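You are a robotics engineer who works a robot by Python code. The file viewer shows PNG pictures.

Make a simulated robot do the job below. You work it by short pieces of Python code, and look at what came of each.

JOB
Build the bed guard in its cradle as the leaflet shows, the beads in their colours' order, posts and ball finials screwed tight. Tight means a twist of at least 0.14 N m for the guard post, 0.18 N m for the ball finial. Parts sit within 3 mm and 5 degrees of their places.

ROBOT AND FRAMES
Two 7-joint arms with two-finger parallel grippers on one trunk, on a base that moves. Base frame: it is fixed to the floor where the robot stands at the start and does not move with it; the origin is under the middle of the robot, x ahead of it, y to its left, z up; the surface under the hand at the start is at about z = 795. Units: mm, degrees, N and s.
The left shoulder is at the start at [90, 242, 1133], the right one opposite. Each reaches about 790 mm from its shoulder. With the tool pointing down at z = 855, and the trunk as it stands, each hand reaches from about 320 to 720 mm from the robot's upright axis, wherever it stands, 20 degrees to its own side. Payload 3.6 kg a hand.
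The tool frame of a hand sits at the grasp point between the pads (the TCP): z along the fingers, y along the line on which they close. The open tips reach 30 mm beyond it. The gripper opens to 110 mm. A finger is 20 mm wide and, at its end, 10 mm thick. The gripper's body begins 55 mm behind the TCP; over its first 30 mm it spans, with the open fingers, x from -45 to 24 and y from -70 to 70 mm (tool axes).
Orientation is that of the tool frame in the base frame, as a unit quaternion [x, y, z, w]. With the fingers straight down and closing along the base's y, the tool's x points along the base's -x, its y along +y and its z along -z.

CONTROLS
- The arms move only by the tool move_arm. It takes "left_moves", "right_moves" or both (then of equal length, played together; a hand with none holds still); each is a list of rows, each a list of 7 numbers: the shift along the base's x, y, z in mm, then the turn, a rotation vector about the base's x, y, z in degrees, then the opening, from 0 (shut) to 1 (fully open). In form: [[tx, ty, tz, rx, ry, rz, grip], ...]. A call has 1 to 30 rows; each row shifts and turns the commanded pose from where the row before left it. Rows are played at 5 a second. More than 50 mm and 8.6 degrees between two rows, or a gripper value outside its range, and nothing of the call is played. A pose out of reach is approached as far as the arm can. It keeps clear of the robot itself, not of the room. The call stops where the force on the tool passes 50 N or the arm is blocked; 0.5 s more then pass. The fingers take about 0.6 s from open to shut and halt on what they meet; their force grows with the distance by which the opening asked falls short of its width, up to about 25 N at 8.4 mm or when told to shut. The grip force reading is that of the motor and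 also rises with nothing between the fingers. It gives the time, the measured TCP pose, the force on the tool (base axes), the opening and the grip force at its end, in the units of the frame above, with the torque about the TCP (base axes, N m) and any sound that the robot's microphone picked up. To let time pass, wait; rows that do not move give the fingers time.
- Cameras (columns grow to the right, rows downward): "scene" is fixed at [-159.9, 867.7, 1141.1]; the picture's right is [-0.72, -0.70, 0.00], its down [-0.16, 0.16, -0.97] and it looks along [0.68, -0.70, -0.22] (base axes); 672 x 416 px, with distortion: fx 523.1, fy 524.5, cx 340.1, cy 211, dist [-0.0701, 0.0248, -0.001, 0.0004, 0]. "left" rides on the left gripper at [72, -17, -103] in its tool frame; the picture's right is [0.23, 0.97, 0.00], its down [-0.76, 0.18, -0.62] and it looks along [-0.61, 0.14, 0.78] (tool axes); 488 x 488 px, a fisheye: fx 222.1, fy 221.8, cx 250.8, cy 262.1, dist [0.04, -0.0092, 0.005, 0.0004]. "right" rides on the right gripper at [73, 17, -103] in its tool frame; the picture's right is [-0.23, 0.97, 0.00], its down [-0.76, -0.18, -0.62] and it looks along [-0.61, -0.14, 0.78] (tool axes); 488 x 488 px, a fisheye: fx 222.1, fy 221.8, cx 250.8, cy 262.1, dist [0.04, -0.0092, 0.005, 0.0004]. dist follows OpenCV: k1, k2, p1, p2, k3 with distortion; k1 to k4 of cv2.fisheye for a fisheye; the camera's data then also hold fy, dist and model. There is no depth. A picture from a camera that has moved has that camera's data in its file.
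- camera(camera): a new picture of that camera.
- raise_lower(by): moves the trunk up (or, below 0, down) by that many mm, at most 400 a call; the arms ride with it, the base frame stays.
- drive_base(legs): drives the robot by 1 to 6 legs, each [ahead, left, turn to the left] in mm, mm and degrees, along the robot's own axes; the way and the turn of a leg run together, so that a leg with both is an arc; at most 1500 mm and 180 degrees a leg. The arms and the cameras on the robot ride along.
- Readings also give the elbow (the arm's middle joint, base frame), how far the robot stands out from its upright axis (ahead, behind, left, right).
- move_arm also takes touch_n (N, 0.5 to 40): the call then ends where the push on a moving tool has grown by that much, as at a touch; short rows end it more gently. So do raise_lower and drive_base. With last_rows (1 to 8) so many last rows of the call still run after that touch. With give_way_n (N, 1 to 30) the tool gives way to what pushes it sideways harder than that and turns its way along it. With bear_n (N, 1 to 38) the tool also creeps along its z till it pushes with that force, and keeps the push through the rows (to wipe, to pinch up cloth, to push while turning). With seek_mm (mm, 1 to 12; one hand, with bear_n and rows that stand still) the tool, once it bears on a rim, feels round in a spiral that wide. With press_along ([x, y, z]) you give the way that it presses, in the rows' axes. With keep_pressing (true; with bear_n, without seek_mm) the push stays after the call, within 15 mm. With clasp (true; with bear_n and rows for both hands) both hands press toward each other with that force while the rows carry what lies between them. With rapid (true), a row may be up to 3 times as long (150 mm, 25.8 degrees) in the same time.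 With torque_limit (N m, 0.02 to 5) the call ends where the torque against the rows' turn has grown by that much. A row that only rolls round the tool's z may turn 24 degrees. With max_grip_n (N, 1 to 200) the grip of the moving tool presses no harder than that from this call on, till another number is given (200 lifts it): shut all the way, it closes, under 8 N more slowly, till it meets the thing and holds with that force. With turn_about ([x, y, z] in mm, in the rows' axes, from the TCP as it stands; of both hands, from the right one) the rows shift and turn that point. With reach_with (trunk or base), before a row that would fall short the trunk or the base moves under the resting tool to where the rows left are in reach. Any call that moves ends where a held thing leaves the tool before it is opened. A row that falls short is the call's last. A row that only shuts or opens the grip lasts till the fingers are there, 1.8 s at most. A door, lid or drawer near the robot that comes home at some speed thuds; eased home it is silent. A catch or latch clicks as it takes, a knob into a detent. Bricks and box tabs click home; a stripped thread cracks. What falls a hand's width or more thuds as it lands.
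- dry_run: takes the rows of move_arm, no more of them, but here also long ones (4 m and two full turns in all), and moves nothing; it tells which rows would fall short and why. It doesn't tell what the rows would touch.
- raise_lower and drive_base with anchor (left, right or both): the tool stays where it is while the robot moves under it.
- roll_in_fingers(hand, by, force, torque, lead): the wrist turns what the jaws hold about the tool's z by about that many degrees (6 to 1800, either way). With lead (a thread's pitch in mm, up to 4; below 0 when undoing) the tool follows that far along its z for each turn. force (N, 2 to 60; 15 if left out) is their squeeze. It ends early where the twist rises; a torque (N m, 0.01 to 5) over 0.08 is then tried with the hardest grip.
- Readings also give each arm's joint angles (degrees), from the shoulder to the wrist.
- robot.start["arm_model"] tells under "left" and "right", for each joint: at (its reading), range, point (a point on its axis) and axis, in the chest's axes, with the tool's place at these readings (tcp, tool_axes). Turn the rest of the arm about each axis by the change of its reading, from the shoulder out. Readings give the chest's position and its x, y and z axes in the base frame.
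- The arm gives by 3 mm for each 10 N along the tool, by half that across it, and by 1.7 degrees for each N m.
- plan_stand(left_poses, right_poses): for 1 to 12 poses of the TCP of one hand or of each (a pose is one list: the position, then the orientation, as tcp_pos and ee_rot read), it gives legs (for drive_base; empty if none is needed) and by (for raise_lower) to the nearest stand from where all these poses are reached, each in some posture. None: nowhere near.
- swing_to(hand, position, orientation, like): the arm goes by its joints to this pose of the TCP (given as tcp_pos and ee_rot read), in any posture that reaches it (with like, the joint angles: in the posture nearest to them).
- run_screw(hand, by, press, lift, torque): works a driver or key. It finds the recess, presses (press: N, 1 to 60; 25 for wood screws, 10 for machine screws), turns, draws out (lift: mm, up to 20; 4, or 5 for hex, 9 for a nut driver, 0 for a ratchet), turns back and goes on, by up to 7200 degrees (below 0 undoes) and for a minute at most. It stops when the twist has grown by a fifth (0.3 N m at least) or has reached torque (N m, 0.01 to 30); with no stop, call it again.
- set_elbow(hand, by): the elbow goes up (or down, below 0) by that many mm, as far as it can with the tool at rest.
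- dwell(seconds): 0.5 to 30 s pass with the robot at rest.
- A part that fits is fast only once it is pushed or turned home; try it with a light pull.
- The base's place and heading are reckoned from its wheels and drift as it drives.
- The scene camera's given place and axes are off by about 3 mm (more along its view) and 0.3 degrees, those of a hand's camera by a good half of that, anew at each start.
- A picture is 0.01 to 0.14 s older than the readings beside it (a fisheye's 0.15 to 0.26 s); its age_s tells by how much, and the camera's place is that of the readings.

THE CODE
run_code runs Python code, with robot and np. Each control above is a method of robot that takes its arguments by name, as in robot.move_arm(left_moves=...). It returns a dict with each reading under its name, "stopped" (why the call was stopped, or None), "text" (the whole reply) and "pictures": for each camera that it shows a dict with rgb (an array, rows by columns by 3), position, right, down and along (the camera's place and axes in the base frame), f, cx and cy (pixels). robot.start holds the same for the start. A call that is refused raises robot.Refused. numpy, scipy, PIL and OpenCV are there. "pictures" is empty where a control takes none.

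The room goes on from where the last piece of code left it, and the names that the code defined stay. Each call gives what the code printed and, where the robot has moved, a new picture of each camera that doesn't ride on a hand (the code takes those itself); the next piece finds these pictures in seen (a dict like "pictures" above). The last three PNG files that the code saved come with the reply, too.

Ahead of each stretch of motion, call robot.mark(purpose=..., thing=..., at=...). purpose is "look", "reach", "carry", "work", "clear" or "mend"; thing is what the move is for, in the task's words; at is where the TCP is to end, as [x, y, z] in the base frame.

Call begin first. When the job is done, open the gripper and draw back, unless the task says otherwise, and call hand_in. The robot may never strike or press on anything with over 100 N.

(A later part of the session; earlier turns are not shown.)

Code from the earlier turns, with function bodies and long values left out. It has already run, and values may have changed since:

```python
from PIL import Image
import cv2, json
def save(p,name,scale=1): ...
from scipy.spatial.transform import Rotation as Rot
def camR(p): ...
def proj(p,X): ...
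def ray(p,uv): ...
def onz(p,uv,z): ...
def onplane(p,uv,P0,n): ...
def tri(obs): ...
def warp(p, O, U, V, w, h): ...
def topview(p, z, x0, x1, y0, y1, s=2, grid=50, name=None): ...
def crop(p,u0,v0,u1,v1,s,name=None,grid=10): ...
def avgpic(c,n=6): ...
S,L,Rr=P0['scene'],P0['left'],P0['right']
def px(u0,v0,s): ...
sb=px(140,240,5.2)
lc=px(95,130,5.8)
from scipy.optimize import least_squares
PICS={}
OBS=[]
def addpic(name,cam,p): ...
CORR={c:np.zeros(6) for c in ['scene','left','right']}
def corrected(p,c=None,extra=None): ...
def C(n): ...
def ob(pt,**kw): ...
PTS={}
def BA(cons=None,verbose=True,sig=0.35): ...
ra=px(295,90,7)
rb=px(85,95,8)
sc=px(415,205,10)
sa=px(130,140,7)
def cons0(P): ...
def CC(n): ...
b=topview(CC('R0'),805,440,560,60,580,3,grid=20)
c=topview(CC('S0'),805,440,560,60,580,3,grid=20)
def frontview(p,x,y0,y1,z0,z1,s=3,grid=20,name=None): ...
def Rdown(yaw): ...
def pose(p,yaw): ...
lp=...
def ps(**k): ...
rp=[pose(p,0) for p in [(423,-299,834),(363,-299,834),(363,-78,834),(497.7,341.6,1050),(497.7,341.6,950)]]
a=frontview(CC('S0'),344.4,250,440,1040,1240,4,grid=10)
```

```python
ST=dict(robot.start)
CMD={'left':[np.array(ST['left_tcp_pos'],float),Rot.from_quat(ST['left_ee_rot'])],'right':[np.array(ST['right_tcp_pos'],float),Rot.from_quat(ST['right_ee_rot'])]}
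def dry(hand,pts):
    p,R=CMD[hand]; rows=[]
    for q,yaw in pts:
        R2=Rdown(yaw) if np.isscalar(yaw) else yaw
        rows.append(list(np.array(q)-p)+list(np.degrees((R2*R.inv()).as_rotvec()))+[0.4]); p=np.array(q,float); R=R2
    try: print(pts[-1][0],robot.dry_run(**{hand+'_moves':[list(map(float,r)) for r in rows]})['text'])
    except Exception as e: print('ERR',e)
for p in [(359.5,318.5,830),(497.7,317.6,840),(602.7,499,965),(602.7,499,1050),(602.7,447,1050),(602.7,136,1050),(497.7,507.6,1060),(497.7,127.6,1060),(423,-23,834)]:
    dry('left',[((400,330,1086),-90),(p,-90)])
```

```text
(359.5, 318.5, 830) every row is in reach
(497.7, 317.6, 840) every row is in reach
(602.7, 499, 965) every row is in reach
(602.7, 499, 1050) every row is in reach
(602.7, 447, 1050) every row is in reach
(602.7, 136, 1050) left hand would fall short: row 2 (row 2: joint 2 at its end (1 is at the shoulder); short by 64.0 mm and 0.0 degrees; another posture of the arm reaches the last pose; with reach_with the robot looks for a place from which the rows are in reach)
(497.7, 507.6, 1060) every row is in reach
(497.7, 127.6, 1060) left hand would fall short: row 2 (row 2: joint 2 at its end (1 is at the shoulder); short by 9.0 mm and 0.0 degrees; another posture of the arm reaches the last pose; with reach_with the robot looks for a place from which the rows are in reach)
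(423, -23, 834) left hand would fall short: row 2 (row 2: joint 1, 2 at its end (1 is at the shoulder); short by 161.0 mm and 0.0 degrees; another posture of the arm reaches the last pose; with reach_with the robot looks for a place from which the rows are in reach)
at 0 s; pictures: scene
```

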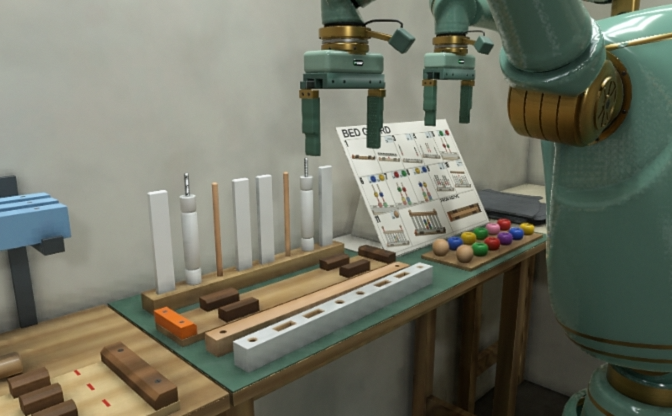

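```python
AM=robot.start['arm_model']
def fk(hand,q,chest=None):
    m=AM[hand]; R=np.eye(3); t=np.zeros(3); el=None
    for i in range(7):
        a=np.array(m['axis'][i]); a=a/np.linalg.norm(a); p=np.array(m['point'][i])
        if i==3: el=R@p+t
        Ri=Rot.from_rotvec(a*np.radians(q[i]-m['at'][i])).as_matrix()
        t=t+R@(p-Ri@p); R=R@Ri
    cp=np.array(ST['chest position']); ca=np.array(ST['chest axes']).T
    return cp+ca@(R@np.array(m['tcp'])+t), ca@R@np.array(m['tool_axes']).T, cp+ca@el
def ik(hand,p,R,q0,w=0.02):
    rg=np.array(AM[hand]['range']); mid=rg.mean(1); hw=(rg[:,1]-rg[:,0])/2
    def f(q):
        a,b,_=fk(hand,q)
        return np.concatenate([a-p,np.degrees((Rot.from_matrix(b)*R.inv()).as_rotvec())*3,w*(q-q0),3*((q-mid)/hw)**5])
    s=least_squares(f,np.clip(q0,rg[:,0]+.1,rg[:,1]-.1),bounds=(rg[:,0],rg[:,1]))
    return s.x,np.linalg.norm(s.fun[:6]),np.min(np.minimum(s.x-rg[:,0],rg[:,1]-s.x))
print(fk('left',ST['left_joint angles']))
print('base front',[np.round(onz(CC('R0'),(235,82),z)) for z in (50,150,250)], 'trunk',[np.round(onz(CC('R0'),(235,55),z)) for z in (400,600,800)])
def drys(hand,pts,off):
    p,R=CMD[hand]; rows=[]
    for q,yaw in pts:
        q=np.array(q,float)-np.array([off[0],off[1],0]); R2=Rdown(yaw)
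        rows.append(list(q-p)+list(np.degrees((R2*R.inv()).as_rotvec()))+[0.4]); p=q; R=R2
    try: print(hand,off,robot.dry_run(**{hand+'_moves':[list(map(float,r)) for r in rows]})['text'])
    except Exception as e: print('ERR',e)
for off in [(60,150),(60,200),(75,250)]:
    drys('left',[((400,450,1086),-90),((359.5,318.5,830),-90),((497.7,317.6,840),-90),((500,400,1060),-90),((602.7,447,1060),-90),((602.7,447,965),-90),((497.7,507.6,985),-90),((602.7,343,1050),-90),((497.7,341,1050),-90),((413.7,323.7,828),-90),((497.7,317.6,1060),-90)],off)
    drys('left',[((400,450,1086),0),((363,-20,900),-45),((363,-20,835),-45)],off)
    drys('right',[((500,150,1100),45),((602.7,188,1050),90),((602.7,188,965),90),((497.7,127.6,985),90),((602.7,240,1050),90),((497.7,294,1050),90),((423,-299,834),0),((497.7,341.6,1050),0),((497.7,341.6,950),0),((363,-78,834),0)],off)
```

```text
(array([ 344.07887605,  344.05463044, 1087.19987824]), array([[-9.99951870e-01, -1.00656315e-03,  2.02054565e-03],
       [-1.04313925e-03,  9.99999841e-01,  6.38349457e-04],
       [-2.02065679e-03,  7.21876680e-04, -9.99951971e-01]]), array([  93.21525371,  472.02412256, 1345.1937883 ]))
base front [array([183., -39.,  50.]), array([197., -35., 150.]), array([210., -31., 250.])] trunk [array([138.,  -3., 400.]), array([188.,  -2., 600.]), array([238.,   0., 800.])]
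left (60, 150) left hand would fall short: row 2 (row 2: joint 4 at its end (1 is at the shoulder); short by 180.0 mm and 0.0 degrees; another posture of the arm reaches the last pose; with reach_with the robot looks for a place from which the rows are in reach)
left (60, 150) left hand would fall short: row 2, 3 (row 2: joint 1, 2 at its end (1 is at the shoulder); short by 296.0 mm and 27.0 degrees; another posture of the arm reaches the last pose; with reach_with the robot looks for a place from which the rows are in reach)
right (60, 150) right hand would fall short: row 1, 2, 3, 4, 5, 6, 7, 8, 10 (row 1: joint 7 at its end (1 is at the shoulder); short by 4.0 mm and 6.0 degrees; the last pose is in reach with the trunk moved by 50.0 mm; with reach_with the robot looks for a place from which the rows are in reach)
left (60, 200) left hand would fall short: row 2, 3, 8, 10 (row 2: joint 4 at its end (1 is at the shoulder); short by 168.0 mm and 0.0 degrees; another posture of the arm reaches the last pose; with reach_with the robot looks for a place from which the rows are in reach)
left (60, 200) left hand would fall short: row 2, 3 (row 2: joint 2 at its end (1 is at the shoulder); short by 349.0 mm and 31.0 degrees; no clear posture reaches the last pose from here; it does with the base -71.0 mm ahead and -71.0 to the left; it does with the tool turned by [-11.0, 11.0, 0.0] degrees about the base axes; with reach_with the robot looks for a place from which the rows are in reach)
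right (60, 200) right hand would fall short: row 1, 2, 3, 4, 5, 6, 7, 8, 10 (row 1: joint 7 at its end (1 is at the shoulder); short by 7.0 mm and 8.0 degrees; the last pose is in reach with the trunk moved by 50.0 mm; with reach_with the robot looks for a place from which the rows are in reach)
left (75, 250) left hand would fall short: row 2, 3, 4, 8, 9, 10, 11 (row 2: joint 1, 2, 4 at its end (1 is at the shoulder); short by 97.0 mm and 0.0 degrees; the last pose is in reach with the trunk moved by -100.0 mm; with reach_with the robot looks for a place from which the rows are in reach)
left (75, 250) left hand would fall short: row 2, 3 (row 2: joint 2 at its end (1 is at the shoulder); short by 403.0 mm and 36.0 degrees; no clear posture reaches the last pose from here; it does with the base -71.0 mm ahead and -71.0 to the left; it does with the tool turned by [-30.0, 0.0, 0.0] degrees about the base axes; with reach_with the robot looks for a place from which the rows are in reach)
right (75, 250) right hand would fall short: row 1, 2, 3, 4, 5, 6, 7, 8, 10 (row 1: joint 7 at its end (1 is at the shoulder); short by 16.0 mm and 8.0 degrees; the last pose is in reach with the trunk moved by 50.0 mm; with reach_with the robot looks for a place from which the rows are in reach)
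at 0 s; pictures: scene
```

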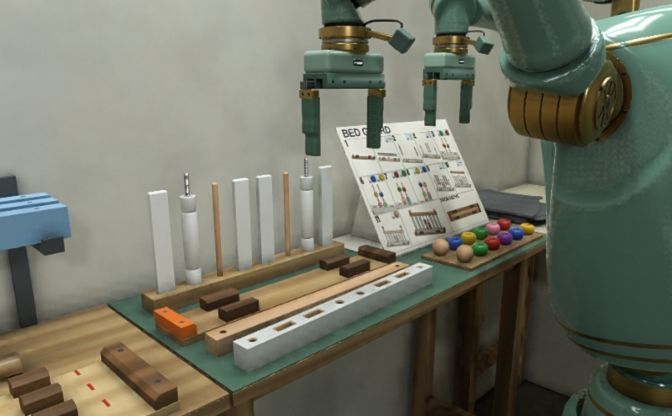

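```python
import time
def rotm(a,th):
    K=np.array([[0,-a[2],a[1]],[a[2],0,-a[0]],[-a[1],a[0],0]]); return np.eye(3)+np.sin(th)*K+(1-np.cos(th))*K@K
AX={h:[np.array(a)/np.linalg.norm(a) for a in AM[h]['axis']] for h in AM}; PT={h:[np.array(a) for a in AM[h]['point']] for h in AM}
CHEST=[np.array(ST['chest position']),np.array(ST['chest axes']).T]
def fkJ(hand,q):
    m=AM[hand]; R=CHEST[1].copy(); t=CHEST[0].copy(); A=[];Pp=[]
    for i in range(7):
        a=AX[hand][i]; p=PT[hand][i]; A.append(R@a); Pp.append(R@p+t)
        Ri=rotm(a,np.radians(q[i]-m['at'][i])); t=t+R@(p-Ri@p); R=R@Ri
    x=R@np.array(m['tcp'])+t; A=np.array(A); Pp=np.array(Pp)
    return x,R@np.array(m['tool_axes']).T,Pp[3],np.vstack([np.cross(A,x-Pp).T/200,A.T])
def ik(hand,p,R,q0,it=60,cent=0.15):
    rg=np.array(AM[hand]['range']); mid=rg.mean(1); hw=(rg[:,1]-rg[:,0])/2; q=np.array(q0,float); Rm=R.as_matrix()
    for k in range(it):
        x,Rx,el,J=fkJ(hand,q)
        e=np.concatenate([(p-x)/200,Rot.from_matrix(Rm@Rx.T).as_rotvec()])
        Ji=J.T@np.linalg.inv(J@J.T+1e-3*np.eye(6))
        dq=Ji@e
        if k<it-8: dq=dq-(np.eye(7)-np.linalg.pinv(J)@J)@(cent*((q-mid)/hw)**5)
        m=np.abs(dq).max()
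        if m>.4: dq*=.4/m
        q=np.clip(q+np.degrees(dq),rg[:,0],rg[:,1])
    x,Rx,el,J=fkJ(hand,q)
    return q,np.linalg.norm(p-x)+np.degrees(np.linalg.norm(Rot.from_matrix(Rm@Rx.T).as_rotvec()))*3,np.min(np.minimum(q-rg[:,0],rg[:,1]-q)),el
rng=np.random.default_rng(0)
def families(hand,p,yaw,off=(0,0),n=20):
    rg=np.array(AM[hand]['range']); out=[]
    for _ in range(n):
        q,e,m,el=ik(hand,np.array(p,float)-[off[0],off[1],0],Rdown(yaw),rng.uniform(rg[:,0],rg[:,1]),it=70)
        if e<1 and not any(np.abs(q-o[0]).max()<25 for o in out): out.append((q,m,el))
    print(hand,p,yaw,off)
    for q,m,el in sorted(out,key=lambda o:-o[1]): print('   ',np.round(q),round(m),np.round(el))
t=time.time()
families('left',(497.7,317.6,1000),-90)
families('left',(359.5,318.5,830),-90)
families('left',(497.7,127.6,1060),-90)
families('right',(497.7,341.6,1000),0,(60,200))
families('right',(423,-299,834),0,(60,200))
print(time.time()-t)
```

```text
left (497.7, 317.6, 1000) -90 (0, 0)
    [ 115.   59.  -97.  103. -120.  114.   96.] 41 [ 270.  495. 1172.]
    [ 109.   60.  -89.  103.  135. -118.   -6.] 29 [ 272.  496. 1157.]
    [-38. 128.  45. 103. 138. -89. -25.] 19 [ 262.  473. 1256.]
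    [-34. 131.  39. 103. -89.  84. 103.] 16 [ 262.  464. 1271.]
left (359.5, 318.5, 830) -90 (0, 0)
    [  58.   75.  -67.  131. -141.   99.  115.] 13 [ 175.  536. 1069.]
    [ -44.  120.   21.  131. -118.   60.  139.] 13 [ 241.  506. 1206.]
    [ 83.  76. -95. 131.  98. -91.  -6.] 13 [ 187.  537. 1099.]
    [-41. 123.  17. 131.  93. -55.  -9.] 13 [ 249.  497. 1219.]
    [128. -23. 147. 131.  88.  47. -22.] 0 [ 364.  134. 1243.]
left (497.7, 127.6, 1060) -90 (0, 0)
    [ 122.   31.  -97.   98. -108.  112.  119.] 46 [ 354.  378. 1231.]
    [ 120.   31.  -94.   98.  145. -115.   14.] 19 [ 357.  379. 1223.]
right (497.7, 341.6, 1000) 0 (60, 200)
    [ 111.  -13.  -90.   72.  135. -110.  121.] 10 [ 383. -143. 1182.]
    [ 118.  -14.  -98.   72. -102.  101. -128.] 9 [ 376. -140. 1212.]
right (423, -299, 834) 0 (60, 200)
    [-21.  77.  21. 111. 106. -99.  46.] 33 [  82. -549. 1070.]
    [ 61.  94. -73. 111. 107. -80.  41.] 33 [ 102. -555. 1135.]
    [ 95.  -9. 105. 111. -51. -92. -76.] 14 [ 400. -221. 1094.]
    [  72.  -11.   83.  111.  -20. -125.  -52.] 12 [ 365. -212.  986.]
    [ -15.   73.   18.  111. -141.  106.  161.] 11 [  78. -543. 1045.]
    [  7.  42.  25. 111. 152. 163. 102.] 1 [ 101. -459.  908.]
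    [-34. 147. -29. 111.  -1.  18. 129.] 0 [ 289. -424. 1293.]
6.467849254608154
at 0 s; pictures: none, as the robot has not moved
```

```python
def tolocal(p,yaw,st):
    Rz=Rot.from_euler('z',-st[2],degrees=True)
    return Rz.apply(np.array(p,float)-[st[0],st[1],0]), yaw-st[2]
keys=[('rail',(359.5,318.5,830),-90),('top',(413.7,323.7,828),-90),('postL',(497.7,507.6,985),-90),('finL',(497.7,507.6,1070),-90),('sl1',(602.7,499,1030),-90),('sl4',(602.7,136,1030),-90),('postR',(497.7,127.6,1060),-90),('fin',(363,-20,835),-90),('y1',(363,-299.5,834),-90),('r2',(423,-299,834),-90),('r2up',(423,-299,900),-90)]
for st in [(50,-60,-10),(60,-75,-15),(40,-50,-15),(30,-30,-20),(50,-50,-20),(75,-100,0),(60,-120,-10)]:
    print(st); s=''
    for n,p,y in keys:
        pl,yl=tolocal(p,y,st); q,e,m,el=ik('left',pl,Rdown(yl),[110,40,-90,100,135,-118,0])
        s+=f'  {n}: e{e:.0f} m{m:.0f} j2 {q[1]:.0f} j4 {q[3]:.0f} j5 {q[4]:.0f} j7 {q[6]:.0f};'
    print(s)
```

```text
(50, -60, -10)
  rail: e0 m4 j2 110 j4 140 j5 88 j7 -25;  top: e0 m14 j2 102 j4 130 j5 96 j7 -27;  postL: e0 m33 j2 100 j4 88 j5 131 j7 -52;  finL: e0 m18 j2 99 j4 84 j5 146 j7 -41;  sl1: e0 m32 j2 77 j4 61 j5 132 j7 -48;  sl4: e0 m24 j2 54 j4 100 j5 140 j7 6;  postR: e0 m15 j2 61 j4 123 j5 149 j7 22;  fin: e0 m8 j2 30 j4 136 j5 100 j7 60;  y1: e0 m3 j2 -20 j4 76 j5 106 j7 52;  r2: e0 m4 j2 -19 j4 67 j5 105 j7 40;  r2up: e0 m5 j2 -18 j4 71 j5 117 j7 45;
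(60, -75, -15)
  rail: e0 m4 j2 120 j4 140 j5 84 j7 -34;  top: e0 m13 j2 113 j4 131 j5 93 j7 -35;  postL: e0 m32 j2 110 j4 88 j5 132 j7 -60;  finL: e0 m19 j2 114 j4 83 j5 145 j7 -59;  sl1: e0 m29 j2 87 j4 63 j5 132 j7 -50;  sl4: e0 m23 j2 66 j4 107 j5 141 j7 9;  postR: e0 m10 j2 73 j4 129 j5 154 j7 27;  fin: e0 m0 j2 39 j4 144 j5 97 j7 66;  y1: e0 m11 j2 -12 j4 88 j5 107 j7 59;  r2: e0 m14 j2 -9 j4 81 j5 107 j7 49;  r2up: e0 m15 j2 -8 j4 84 j5 118 j7 52;
(40, -50, -15)
  rail: e0 m4 j2 115 j4 140 j5 85 j7 -26;  top: e0 m13 j2 108 j4 131 j5 94 j7 -28;  postL: e0 m32 j2 107 j4 90 j5 132 j7 -55;  finL: e0 m19 j2 112 j4 85 j5 145 j7 -54;  sl1: e0 m30 j2 84 j4 63 j5 132 j7 -47;  sl4: e0 m24 j2 60 j4 102 j5 140 j7 8;  postR: e0 m13 j2 67 j4 125 j5 151 j7 25;  fin: e0 m6 j2 35 j4 138 j5 99 j7 62;  y1: e0 m8 j2 -15 j4 78 j5 107 j7 53;  r2: e0 m10 j2 -13 j4 70 j5 106 j7 42;  r2up: e0 m10 j2 -13 j4 73 j5 117 j7 46;
(30, -30, -20)
  rail: e0 m2 j2 119 j4 142 j5 81 j7 -23;  top: e0 m11 j2 112 j4 133 j5 92 j7 -26;  postL: e0 m32 j2 114 j4 93 j5 132 j7 -55;  finL: e0 m18 j2 118 j4 88 j5 146 j7 -54;  sl1: e0 m29 j2 90 j4 67 j5 133 j7 -44;  sl4: e0 m23 j2 65 j4 104 j5 141 j7 11;  postR: e0 m12 j2 71 j4 126 j5 152 j7 30;  fin: e0 m6 j2 38 j4 138 j5 99 j7 65;  y1: e0 m11 j2 -12 j4 77 j5 107 j7 54;  r2: e0 m13 j2 -10 j4 69 j5 106 j7 43;  r2up: e0 m14 j2 -9 j4 73 j5 117 j7 47;
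(50, -50, -20)
  rail: e0 m2 j2 124 j4 142 j5 79 j7 -29;  top: e0 m10 j2 117 j4 134 j5 90 j7 -32;  postL: e0 m30 j2 117 j4 92 j5 132 j7 -59;  finL: e0 m18 j2 121 j4 87 j5 146 j7 -58;  sl1: e0 m30 j2 94 j4 68 j5 134 j7 -47;  sl4: e0 m22 j2 70 j4 109 j5 142 j7 12;  postR: e0 m9 j2 76 j4 131 j5 155 j7 32;  fin: e0 m1 j2 40 j4 143 j5 97 j7 69;  y1: e0 m14 j2 -9 j4 85 j5 107 j7 59;  r2: e0 m17 j2 -6 j4 78 j5 107 j7 49;  r2up: e0 m17 j2 -6 j4 82 j5 118 j7 52;
(75, -100, 0)
  rail: e0 m9 j2 101 j4 135 j5 93 j7 -31;  top: e0 m19 j2 93 j4 125 j5 99 j7 -31;  postL: e0 m34 j2 86 j4 80 j5 130 j7 -54;  finL: e0 m20 j2 82 j4 75 j5 144 j7 -40;  sl1: e0 m34 j2 62 j4 48 j5 129 j7 -57;  sl4: e0 m24 j2 45 j4 96 j5 140 j7 0;  postR: e0 m16 j2 54 j4 120 j5 148 j7 14;  fin: e0 m7 j2 26 j4 137 j5 100 j7 55;  y1: e18 m0 j2 -23 j4 81 j5 105 j7 52;  r2: e6 m0 j2 -23 j4 71 j5 105 j7 40;  r2up: e6 m0 j2 -23 j4 75 j5 117 j7 44;
(60, -120, -10)
  rail: e0 m12 j2 117 j4 132 j5 93 j7 -44;  top: e0 m20 j2 108 j4 124 j5 99 j7 -43;  postL: e0 m34 j2 99 j4 75 j5 130 j7 -64;  finL: e0 m20 j2 96 j4 70 j5 143 j7 -48;  sl1: e0 m32 j2 74 j4 44 j5 125 j7 -63;  sl4: e0 m24 j2 63 j4 102 j5 140 j7 1;  postR: e0 m12 j2 72 j4 125 j5 152 j7 18;  fin: e9 m0 j2 44 j4 144 j5 97 j7 57;  y1: e0 m13 j2 -10 j4 95 j5 107 j7 59;  r2: e0 m16 j2 -7 j4 87 j5 107 j7 48;  r2up: e0 m16 j2 -7 j4 90 j5 119 j7 51;
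at 0 s; pictures: none, as the robot has not moved
```

```python
res=[]
ks=[k for k in keys if k[0] in('top','sl1','fin','y1','r2','postR')]
t=time.time()
for hd in (-10,-15,-20,-25):
  for dx in (0,20,40,60):
    for dy in (-40,-70,-100,-130):
        st=(dx,dy,hd); ms=[]
        for n,p,y in ks:
            pl,yl=tolocal(p,y,st); q,e,m,el=ik('left',pl,Rdown(yl),[110,40,-90,100,135,-118,0],it=30)
            ms.append(round(min(m,q[3]-30)-e))
        res.append((min(ms),st,ms))
for r in sorted(res,reverse=True)[:12]: print(r)
print([k[0] for k in ks],time.time()-t)
for n,p,y in keys[:8]:
    q,e,m,el=ik('left',np.array(p),Rdown(y),[110,40,-90,100,135,-118,0]); print(n,np.round(q),round(e),round(m),np.round(el))
```

```text
(9, (0, -40, -20), [17, 24, 13, 9, 14, 15])
(9, (0, -70, -15), [22, 9, 15, 10, 13, 14])
(7, (20, -40, -15), [15, 29, 15, 11, 7, 7])
(7, (20, -70, -15), [18, 20, 14, 7, 12, 14])
(7, (0, -40, -15), [18, 21, 16, 14, 7, 7])
(6, (40, -40, -15), [11, 31, 13, 8, 6, 7])
(6, (20, -40, -20), [13, 29, 12, 6, 13, 15])
(6, (20, -70, -10), [20, 15, 16, 11, 6, 7])
(5, (60, -40, -15), [8, 29, 12, 5, 5, 7])
(5, (40, -70, -10), [17, 24, 15, 8, 5, 7])
(5, (0, -40, -25), [16, 26, 10, 5, 21, 23])
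(5, (0, -70, -20), [21, 13, 12, 5, 20, 22])
['top', 'sl1', 'postR', 'fin', 'y1', 'r2'] 9.3639817237854
rail [ 71.  76. -82. 131.  99. -94.  -5.] 0 13 [ 181.  537. 1085.]
top [ 74.  70. -81. 120. 103. -96. -10.] 0 24 [ 213.  524. 1076.]
postL [ 102.   73.  -83.   83.  130. -120.  -39.] 0 34 [ 211.  530. 1138.]
finL [ 123.   69.  -96.   78.  144. -133.  -32.] 0 20 [ 219.  523. 1181.]
sl1 [ 106.   46.  -76.   43.  127. -130.  -47.] 0 34 [ 325.  448. 1158.]
sl4 [ 109.   21.  -87.   68.  137. -122.   -1.] 0 27 [ 389.  326. 1176.]
postR [ 120.   31.  -94.   98.  145. -115.   15.] 0 19 [ 357.  379. 1222.]
fin [  89.   10.  -98.  110.  106. -102.   43.] 0 33 [ 394.  266. 1060.]
at 0 s; pictures: none, as the robot has not moved
```

```python
from scipy.spatial.transform import Slerp
LAST=dict(robot.start)
GRIP={'left':1.0,'right':1.0}
def meas(h='left',r=None):
    r=r or LAST; return np.array(r[h+'_tcp_pos'],float),Rot.from_quat(r[h+'_ee_rot'])
def sync(h='left'): CMD[h]=list(meas(h))
def yawof(R): 
    x=R.apply([1,0,0]); return np.degrees(np.arctan2(-x[1],-x[0]))
def show(r,h='left'):
    p,R=meas(h,r); z=R.apply([0,0,1])
    print(f"t={r['time_s']} stop={r['stopped']} tcp={p} yaw={yawof(R):.2f} lean=({np.degrees(z[0]):.2f},{np.degrees(z[1]):.2f}) d_cmd={np.round(p-CMD[h][0],1)} F={r[h+'_ft_force']} T={r[h+'_torque']} w={r[h+'_gripper_width']} gf={r[h+'_finger_force']} q={np.round(r[h+'_joint angles'])}")
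    for l in r['text'].split('\n'):
        k=l.split(':')[0]
        if not(k.startswith('left_') or k.startswith('right_') or k in('time_s','trunk travel left (down, up)','robot x, y, heading','stands out','chest position','chest axes')): print('   |',l)
def path_rows(h,wps,v=40,rad=30,acc=14,n=None,vend=None):
    # wps: list of (pos, Rot or yaw or None, grip or None); rounded corners, eased speed (mm a row)
    p,R=CMD[h]; g=GRIP[h]; Ps=[np.array(p)];Rs=[R];Gs=[g]
    for w in wps:
        Ps.append(np.array(w[0],float)); r=w[1] if len(w)>1 else None
        Rs.append(Rs[-1] if r is None else (Rdown(r) if np.isscalar(r) else r)); Gs.append(Gs[-1] if len(w)<3 or w[2] is None else w[2])
    Ps=np.array(Ps); N=len(Ps)-1; Ls=np.linalg.norm(np.diff(Ps,axis=0),axis=1)
    u=np.linspace(0,N,N*200+1); X=np.array([np.interp(u,range(N+1),Ps[:,k]) for k in range(3)]).T
    for i in range(1,N):
        if Ls[i-1]<1e-6 or Ls[i]<1e-6: continue
        rr=rad[i-1] if not np.isscalar(rad) else rad
        a=min(rr/Ls[i-1],.5 if i>1 else .95); b=min(rr/Ls[i],.5 if i<N-1 else .95)
        if a<=0: continue
        A=Ps[i]+(Ps[i-1]-Ps[i])*a; B=Ps[i]+(Ps[i+1]-Ps[i])*b
        m=(u>=i-a)&(u<=i+b); uu=u[m]; t=np.where(uu<i,.5*(uu-i+a)/a,.5+.5*(uu-i)/b)[:,None]
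        X[m]=(1-t)**2*A+2*t*(1-t)*Ps[i]+t**2*B
    sl=Slerp(range(N+1),Rot.concatenate(Rs)); RR=sl(u)
    dth=np.degrees((RR[1:]*RR[:-1].inv()).magnitude())
    ds=np.maximum(np.linalg.norm(np.diff(X,axis=0),axis=1),dth*5.2)+1e-6; s=np.concatenate([[0],np.cumsum(ds)])
    def prof(n): 
        k=np.arange(n); return np.minimum(v,np.minimum(acc*(k+.7),(vend or acc*.5)+acc*.75*(n-1-k)))
    if n is None:
        n=1
        while prof(n).sum()<s[-1]: n+=1
    st=prof(n); ss=np.concatenate([[0],np.cumsum(st)])*s[-1]/st.sum()
    uu=np.clip(np.interp(ss,s,u),0,N); XX=np.array([np.interp(uu,u,X[:,k]) for k in range(3)]).T; RR=sl(uu); GG=np.interp(uu,range(N+1),Gs)
    return [list(map(float,list(XX[k+1]-XX[k])+list(np.degrees((RR[k+1]*RR[k].inv()).as_rotvec()))+[GG[k+1]])) for k in range(n)]
def play(left=None,right=None,quiet=False,**kw):
    global LAST
    a={}
    if left is not None and right is not None:
        n=max(len(left),len(right)); left=left+[[0]*6+[left[-1][6]]]*(n-len(left)); right=right+[[0]*6+[right[-1][6]]]*(n-len(right))
    if left is not None: a['left_moves']=left
    if right is not None: a['right_moves']=right
    r=robot.move_arm(**a,**kw); LAST=r
    for h,rows in (('left',left),('right',right)):
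        if rows is None: continue
        for w in rows:
            CMD[h]=[CMD[h][0]+np.array(w[:3]),Rot.from_rotvec(np.radians(w[3:6]))*CMD[h][1]]
        GRIP[h]=rows[-1][6]
        if not quiet: show(r,h)
        if r['stopped'] or 'bear_n' in kw or 'give_way_n' in kw: sync(h)
    return r
def go(wps,h='left',v=40,rad=30,acc=14,hold=0,**kw):
    rows=path_rows(h,wps,v,rad,acc); rows+= [[0]*6+[rows[-1][6]]]*hold
    while len(rows)>30:
        r=play(**{h:rows[:30]},**kw); rows=rows[30:]
        if r['stopped']: return r
    return play(**{h:rows},**kw)
def grip(g,h='left',n=1,**kw): return play(**{h:[[0,0,0,0,0,0,float(g)]]*n},**kw)
def snap(name,cam='left',n=4): return addpic(name,cam,avgpic(cam,n))
q0=np.array(ST['left_joint angles'])
qpre,e,m,el=ik('left',np.array([359.5,318.5,930]),Rdown(-88),[85,65,-85,131,115,-105,0]); print(np.round(qpre),e,m,el)
for t in np.linspace(0,1,9):
    x,Rx,el,_=fkJ('left',q0+(qpre-q0)*t); print(round(t,2),np.round(x),np.round(Rx[:,2],2),np.round(el))
print(robot.dry_run(right_moves=[[-110,-400,-40,0,0,-30,1]])['text'])
```

```text
[  90.   79.  -81.  136.  122. -110.    4.] 2.0391384752575682e-13 8.145131391391175 [ 176.00946682  542.37804429 1121.2024414 ]
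0.0 [ 344.  344. 1087.] [ 0.  0. -1.] [  93.  472. 1345.]
0.12 [ 333.  375. 1072.] [ 0.02 -0.04 -1.  ] [  69.  498. 1312.]
0.25 [ 324.  392. 1049.] [ 0.02 -0.08 -1.  ] [  55.  519. 1274.]
0.38 [ 319.  397. 1022.] [ 0.01 -0.12 -0.99] [  53.  535. 1235.]
0.5 [321. 391. 995.] [ 0.   -0.15 -0.99] [  61.  547. 1197.]
0.62 [327. 376. 971.] [-0.02 -0.15 -0.99] [  81.  553. 1165.]
0.75 [336. 357. 952.] [-0.03 -0.13 -0.99] [ 108.  554. 1140.]
0.88 [347. 337. 938.] [-0.02 -0.08 -1.  ] [ 141.  550. 1125.]
1.0 [360. 318. 930.] [-0. -0. -1.] [ 176.  542. 1121.]
every row is in reach
at 0 s; pictures: scene
```

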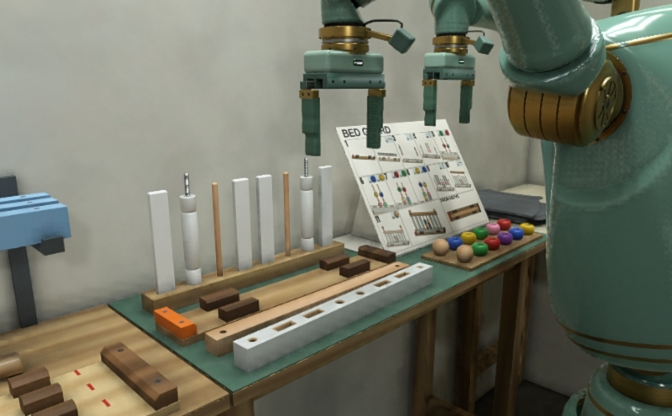

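```python
robot.mark(purpose='reach',thing='white bottom rail',at=[359.5,318.5,831])
tp=[359.5,318.5,925.]
r=robot.swing_to(hand='left',position=tp,orientation=list(map(float,Rdown(-88).as_quat())),like=[100,72,-90,136,122,-110,4]); LAST=r
CMD['left']=[np.array(tp),Rdown(-88)]; show(r); print(r['chest position'],r['robot x, y, heading'],r['left_elbow'])
p=snap('L1'); save(p,'a.png',2.5)
topview(C('L1'),826.8,300,560,80,560,3,grid=20,name='b.png')
```

```text
t=3.4 stop=None tcp=[359.9 318.2 925. ] yaw=-88.06 lean=(-0.08,-0.08) d_cmd=[ 0.4 -0.3  0. ] F=[-0.4, 0.5, -0.2] T=[0.01, 0.01, -0.01] w=109.9 gf=0.0 q=[  97.   80.  -89.  136.  122. -107.    3.]
[71.3, -0.3, 1133.3] [-1.8, -2.9, 0.3] [177.4, 544.3, 1125.9]
at 3 s; pictures: scene, a.png, b.png
```

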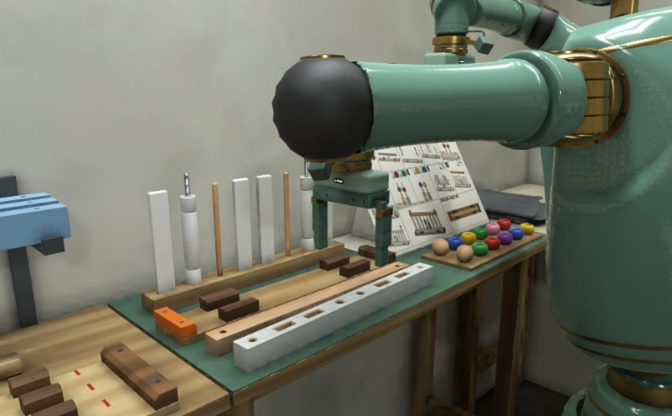

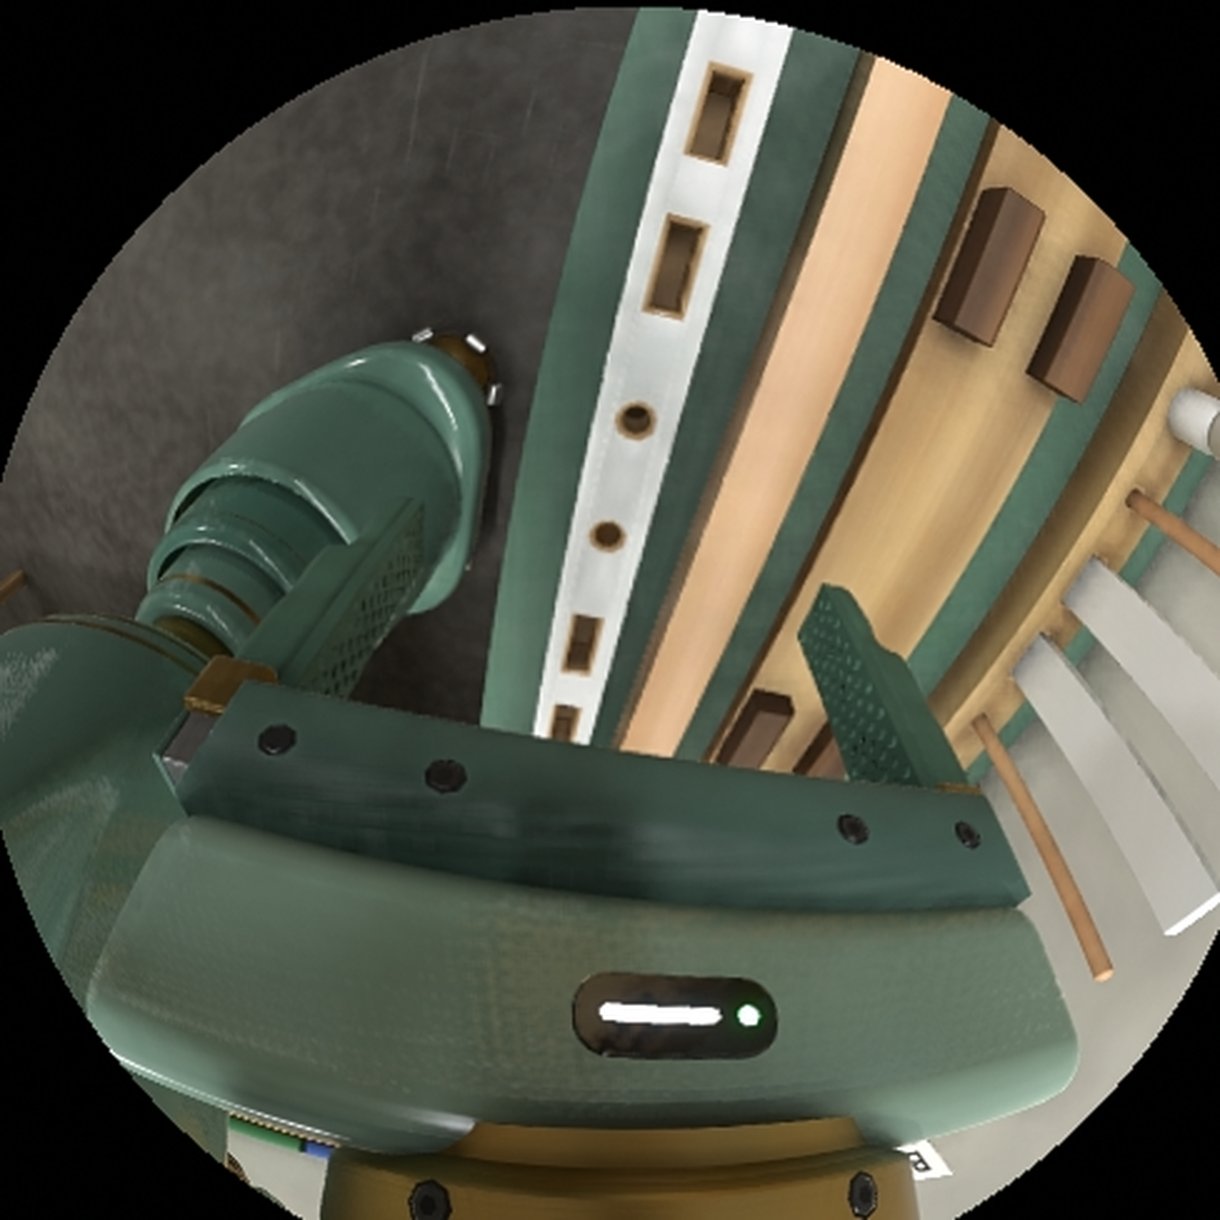

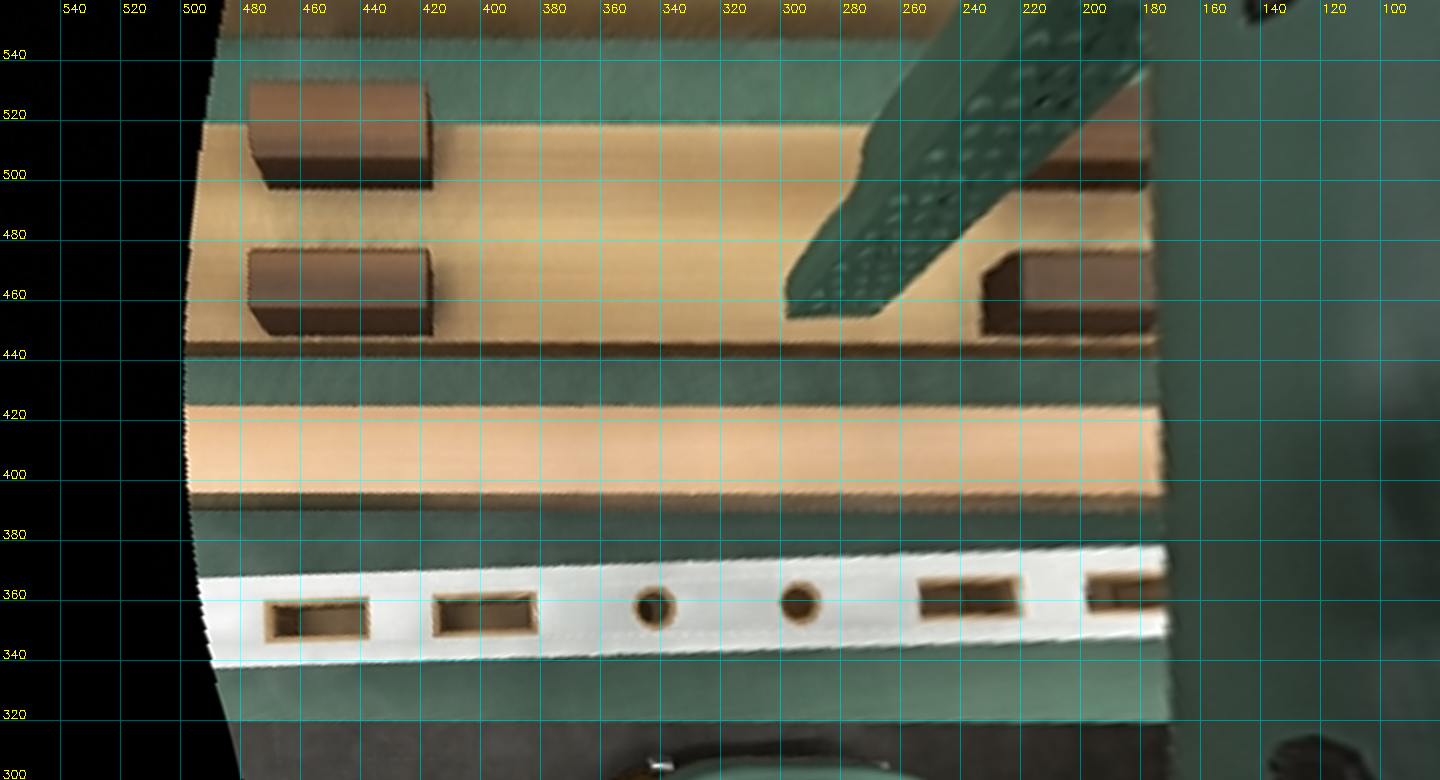

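```python
def holecen(pn,c,hx,hy,s=8,it=2,ret=False):
    # centre of a brown hole on the white rail, in the plane z=c[2]; returns pixel and point
    p=C(pn) if isinstance(pn,str) else pn; c=np.array(c,float)
    for _ in range(it):
        w=int(2*hy*s)+1; h=int(2*hx*s)+1
        im=warp(p,[c[0]+hx,c[1]+hy,c[2]],[0,-1/s,0],[-1/s,0,0],w,h).astype(float)
        b=im[...,2]; edge=np.concatenate([b[0],b[-1],b[:,0],b[:,-1]]); bg=np.median(edge)
        m=np.clip((0.86*bg-b)/(0.16*bg),0,1)
        n,lab=cv2.connectedComponents((m>0).astype(np.uint8)); m=m*(lab==lab[h//2,w//2])
        j,i=np.mgrid[:h,:w]; c=np.array([c[0]+hx-(m*j).sum()/m.sum()/s,c[1]+hy-(m*i).sum()/m.sum()/s,c[2]])
    return proj(p,c),c,m.sum()/s/s
for n,hy in [('w_s1',23),('w_s2',23),('w_dowL',12),('w_dowR',12),('w_s3',23)]:
    uv,c,a=holecen('L1',PTS[n],11,hy); print(n,np.round(c,1),round(a),np.round(PTS[n],1)); ob(n,L1=uv)
crop(PICS['L1'],380,150,488,400,5,'a.png')
crop(PICS['L1'],360,60,470,175,10,'b.png')
```

```text
w_s1 [353.4 454.5 826.8] 528 [354.5 454.3 826.8]
w_s2 [355.3 398.5 826.7] 521 [356.5 398.7 826.7]
w_dowL [357.5 341.9 826.8] 177 [359.  342.5 826.8]
w_dowR [358.9 293.3 826.8] 173 [360.6 294.7 826.8]
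w_s3 [360.6 237.  826.8] 527 [362.2 238.5 826.8]
at 3 s; pictures: a.png, b.png
```

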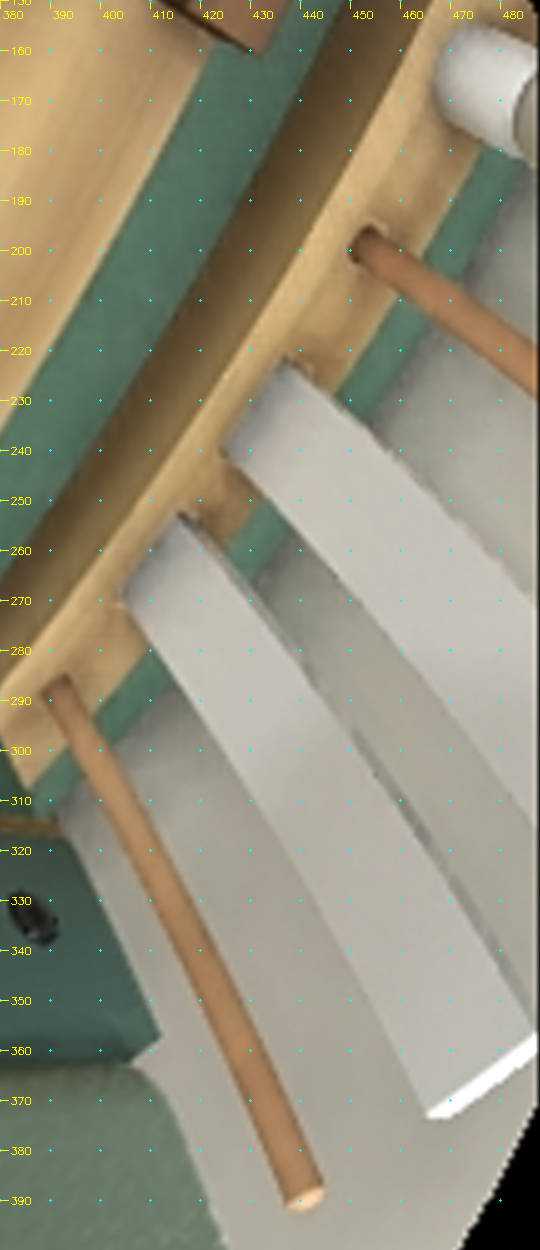

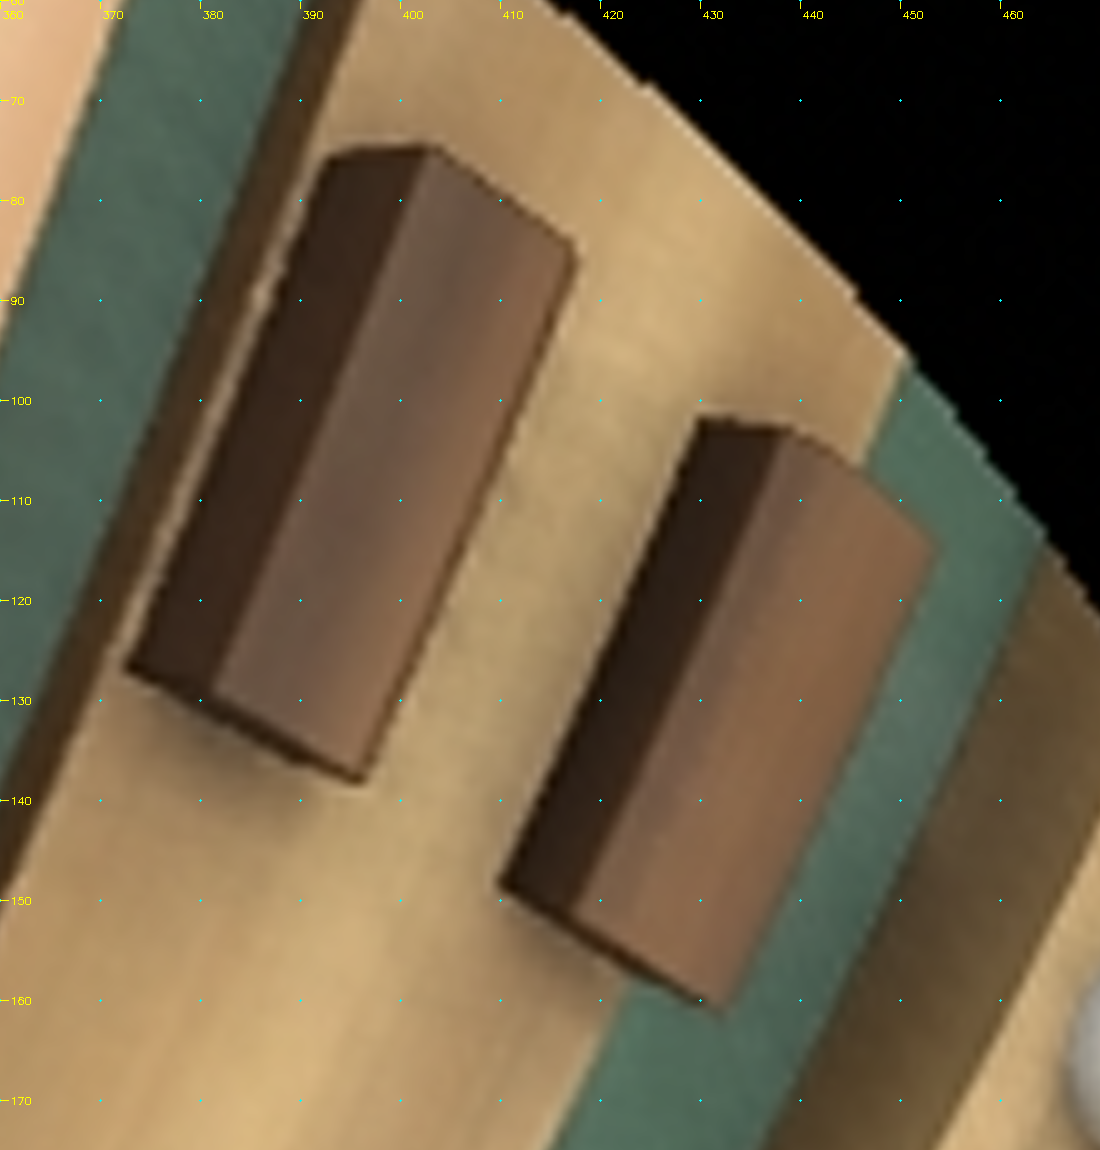

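```python
ob('dowB_top',L1=(441,389.4))
ob('c_a',L1=(392.3,75.9),S0=sb(451,424)); ob('c_b',L1=(429.8,101.6),S0=sb(351,369))
ob('c_c',L1=(372.4,126.7),L0=lc(1034,533)); ob('c_d',L1=(409.9,148.6),L0=lc(991,658))
def cons0(P):
    w=[P[k][2] for k in P if k.startswith('w_')]; t=[P[k][2] for k in P if k.startswith('t_')]; b=[P[k][2] for k in P if k.startswith('bead_')]; c=[P[k][2] for k in P if k.startswith('c_')]
    return list((w-np.mean(w))/.2)+list((t-np.mean(t))/.2)+list((b-np.mean(b))/.3)+list((c-np.mean(c))/.3)
BA(cons0)
print({k:np.round(v['extra'],2) for k,v in PICS.items()})
def toolcam(p,r=None,h='left'):
    t,R=meas(h,r); q=dict(p); q['position']=R.inv().apply(p['position']-t)
    for k in('right','down','along'): q[k]=R.inv().apply(p[k])
    return q
def drawpts(p,lines,u0,v0,u1,v1,s,name=None,col=(255,0,0),grid=10):
    im=crop(p,u0,v0,u1,v1,s,grid=grid)
    for ln in lines:
        ln=np.array(ln,float)
        if len(ln)>1: ln=np.vstack([np.linspace(a,b,8) for a,b in zip(ln[:-1],ln[1:])])
        uv=(proj(p,ln)-[u0,v0])*s
        if len(ln)==1: cv2.drawMarker(im,tuple(np.int32(np.round(uv[0]))),col,0,12,1)
        else: cv2.polylines(im,[np.int32(np.round(uv*16))],False,col,1,cv2.LINE_AA,4)
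    if name: Image.fromarray(im).save(name)
    return im
tc=toolcam(C('L1')); print(tc['position'])
def fingers(w): return [[(10,s*w/2,-30),(10,s*w/2,30),(-10,s*w/2,30),(-10,s*w/2,-30)] for s in(1,-1)]+[[(10,s*w/2,30),(10,s*(w/2+10),30),(10,s*(w/2+10),3)] for s in(1,-1)]
a=drawpts(tc,fingers(110),120,185,190,270,10); b=drawpts(tc,fingers(110),305,220,375,305,10)
Image.fromarray(np.hstack([a,b])).save('a.png')
```

```text
scene [ 0.45 -0.93  4.05  0.33  0.22 -0.17]
left [ 1.28 -0.77  1.27 -0.06  0.02 -0.08]
right [ 1.04 -0.1  -2.41  0.01  0.    0.05]
bead_b1 [ 362.  -240.6  816.1] {'S0': [-0.1, -0.1], 'R0': [-0.0, -0.1]}
bead_b2 [422.  -76.2 816.1] {'S0': [0.1, -0.0], 'R0': [0.1, 0.0]}
bead_g1 [362.  -76.1 816.1] {'S0': [-0.1, -0.2], 'R0': [-0.0, -0.1]}
bead_g2 [ 422.1 -185.8  816.1] {'S0': [0.2, 0.1], 'R0': [0.1, 0.1]}
bead_pi [ 421.8 -241.2  816.1] {'S0': [0.0, 0.1], 'R0': [-0.0, 0.0]}
bead_pu [ 361.7 -185.4  816.1] {'S0': [-0.1, -0.1], 'R0': [-0.1, -0.1]}
bead_r1 [ 363.5 -130.9  816.1] {'S0': [0.1, -0.1], 'R0': [0.1, 0.0]}
bead_r2 [ 421.4 -295.4  816.2] {'S0': [-0.1, 0.3], 'R0': [-0.1, 0.0]}
bead_y1 [ 362.1 -296.   816.1] {'S0': [0.1, 0.0], 'R0': [0.1, 0.1]}
bead_y2 [ 422.2 -131.4  816.1] {'S0': [-0.0, 0.0], 'R0': [-0.0, 0.0]}
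c_a [458.5 477.2 808.2] {'L1': [0.0, -0.0], 'S0': [0.1, -0.1]}
c_b [511.4 477.6 808.3] {'L1': [-0.2, 0.1], 'S0': [-0.2, 0.0]}
c_c [458.7 418.5 808.2] {'L1': [0.2, 0.2], 'L0': [0.4, -0.5]}
c_d [511.9 418.3 808.3] {'L1': [-0.1, 0.2], 'L0': [0.4, 0.2]}
dowA_top [601.1 395.5 986.2] {'S0': [0.1, 0.2], 'R0': [0.2, 0.2]}
dowB_top [600.5 240.5 986.1] {'S0': [0.0, 0.0], 'R0': [0.1, 0.1], 'L1': [-0.0, -0.0]}
fin1 [362.6 -18.3 819.7] {'S0': [0.1, 0.0], 'R0': [0.0, 0.1]}
fin2 [422.2 -20.8 820. ] {'S0': [-0.2, -0.0], 'R0': [-0.1, -0.1]}
oscr2 [520.9 543.  825.5] {'S0': [-0.1, -0.1], 'R0': [-0.2, -0.2]}
scr1 [471.3  93.6 824.9] {'L0': [0.0, 0.1], 'R0': [-0.0, -0.1]}
scr2 [520.9  93.5 825. ] {'L0': [0.0, 0.0], 'R0': [-0.0, -0.0]}
sl2_top [600.4 343.8 986.1] {'S0': [0.0, 0.0], 'R0': [0.0, 0.0]}
sl3_top [600.9 292.5 985.9] {'S0': [-0.0, -0.0], 'R0': [-0.0, -0.0]}
t_L [412.6 513.8 820.8] {'S0': [0.1, 0.2], 'L0': [-0.0, 0.1]}
t_R [412.7 135.  820.7] {'S0': [0.2, -0.0], 'L0': [0.1, 0.0], 'R0': [0.1, 0.1]}
t_c1 [397.2 533.1 820.7] {'S0': [0.2, 0.1], 'L0': [0.1, 0.4]}
t_c2 [426.8 533.  820.7] {'S0': [-0.2, -0.3], 'L0': [0.0, -0.3]}
t_c3 [398.4 115.  820.8] {'L0': [0.0, -0.1], 'R0': [-0.0, 0.1]}
t_c4 [427.9 114.9 820.8] {'L0': [0.1, 0.1], 'R0': [-0.1, -0.1]}
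w_c1 [336.3 527.9 828.8] {'S0': [0.2, 0.0], 'L0': [0.1, 0.2]}
w_c2 [365.8 529.  828.8] {'S0': [-0.2, 0.1], 'L0': [-0.2, -0.3]}
w_c3 [351.2 109.4 828.8] {'S0': [0.1, -0.1], 'L0': [0.1, -0.0], 'R0': [0.0, 0.1]}
w_c4 [380.6 109.9 828.8] {'S0': [-0.6, -0.0], 'L0': [-0.3, -0.2], 'R0': [-0.0, -0.2]}
w_dowL [358.  342.9 828.8] {'S0': [0.0, -0.0], 'L0': [0.0, 0.0], 'R0': [-0.2, -0.0], 'L1': [0.0, -0.0]}
w_dowR [359.5 295.1 828.8] {'S0': [0.3, 0.1], 'L0': [-0.0, 0.1], 'R0': [-0.1, -0.0], 'L1': [0.2, -0.2]}
w_postL [351.9 508.2 828.8] {'S0': [0.2, 0.0], 'L0': [0.1, 0.2]}
w_postR [365.2 129.6 828.8] {'S0': [-0.1, 0.1], 'L0': [-0.2, 0.0], 'R0': [0.1, -0.1]}
w_s1 [354.  454.1 828.8] {'S0': [-0.2, -0.1], 'L0': [-0.2, 0.1], 'L1': [-0.1, -0.0]}
w_s2 [355.8 398.8 828.8] {'S0': [-0.1, -0.1], 'L0': [-0.1, 0.0], 'R0': [-0.0, 0.1], 'L1': [-0.1, -0.1]}
w_s3 [361.1 239.4 828.8] {'S0': [-0.0, 0.1], 'L0': [-0.3, -0.2], 'R0': [0.1, -0.0], 'L1': [0.1, -0.1]}
w_s4 [363.4 184.9 828.8] {'S0': [0.1, -0.0], 'L0': [-0.1, -0.1], 'R0': [0.3, 0.1]}
{'S0': array([ 0., -0.,  0.,  0.,  0., -0.]), 'L0': array([ 0.  ,  0.07, -0.18, -0.01, -0.  ,  0.  ]), 'R0': array([ 0.05, -0.01, -0.06,  0.  ,  0.  ,  0.01]), 'L1': array([ 0.06, -0.11,  0.22, -0.  ,  0.01, -0.01])}
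[  73.55991218  -15.17454565 -102.50939189]
at 3 s; pictures: a.png
```

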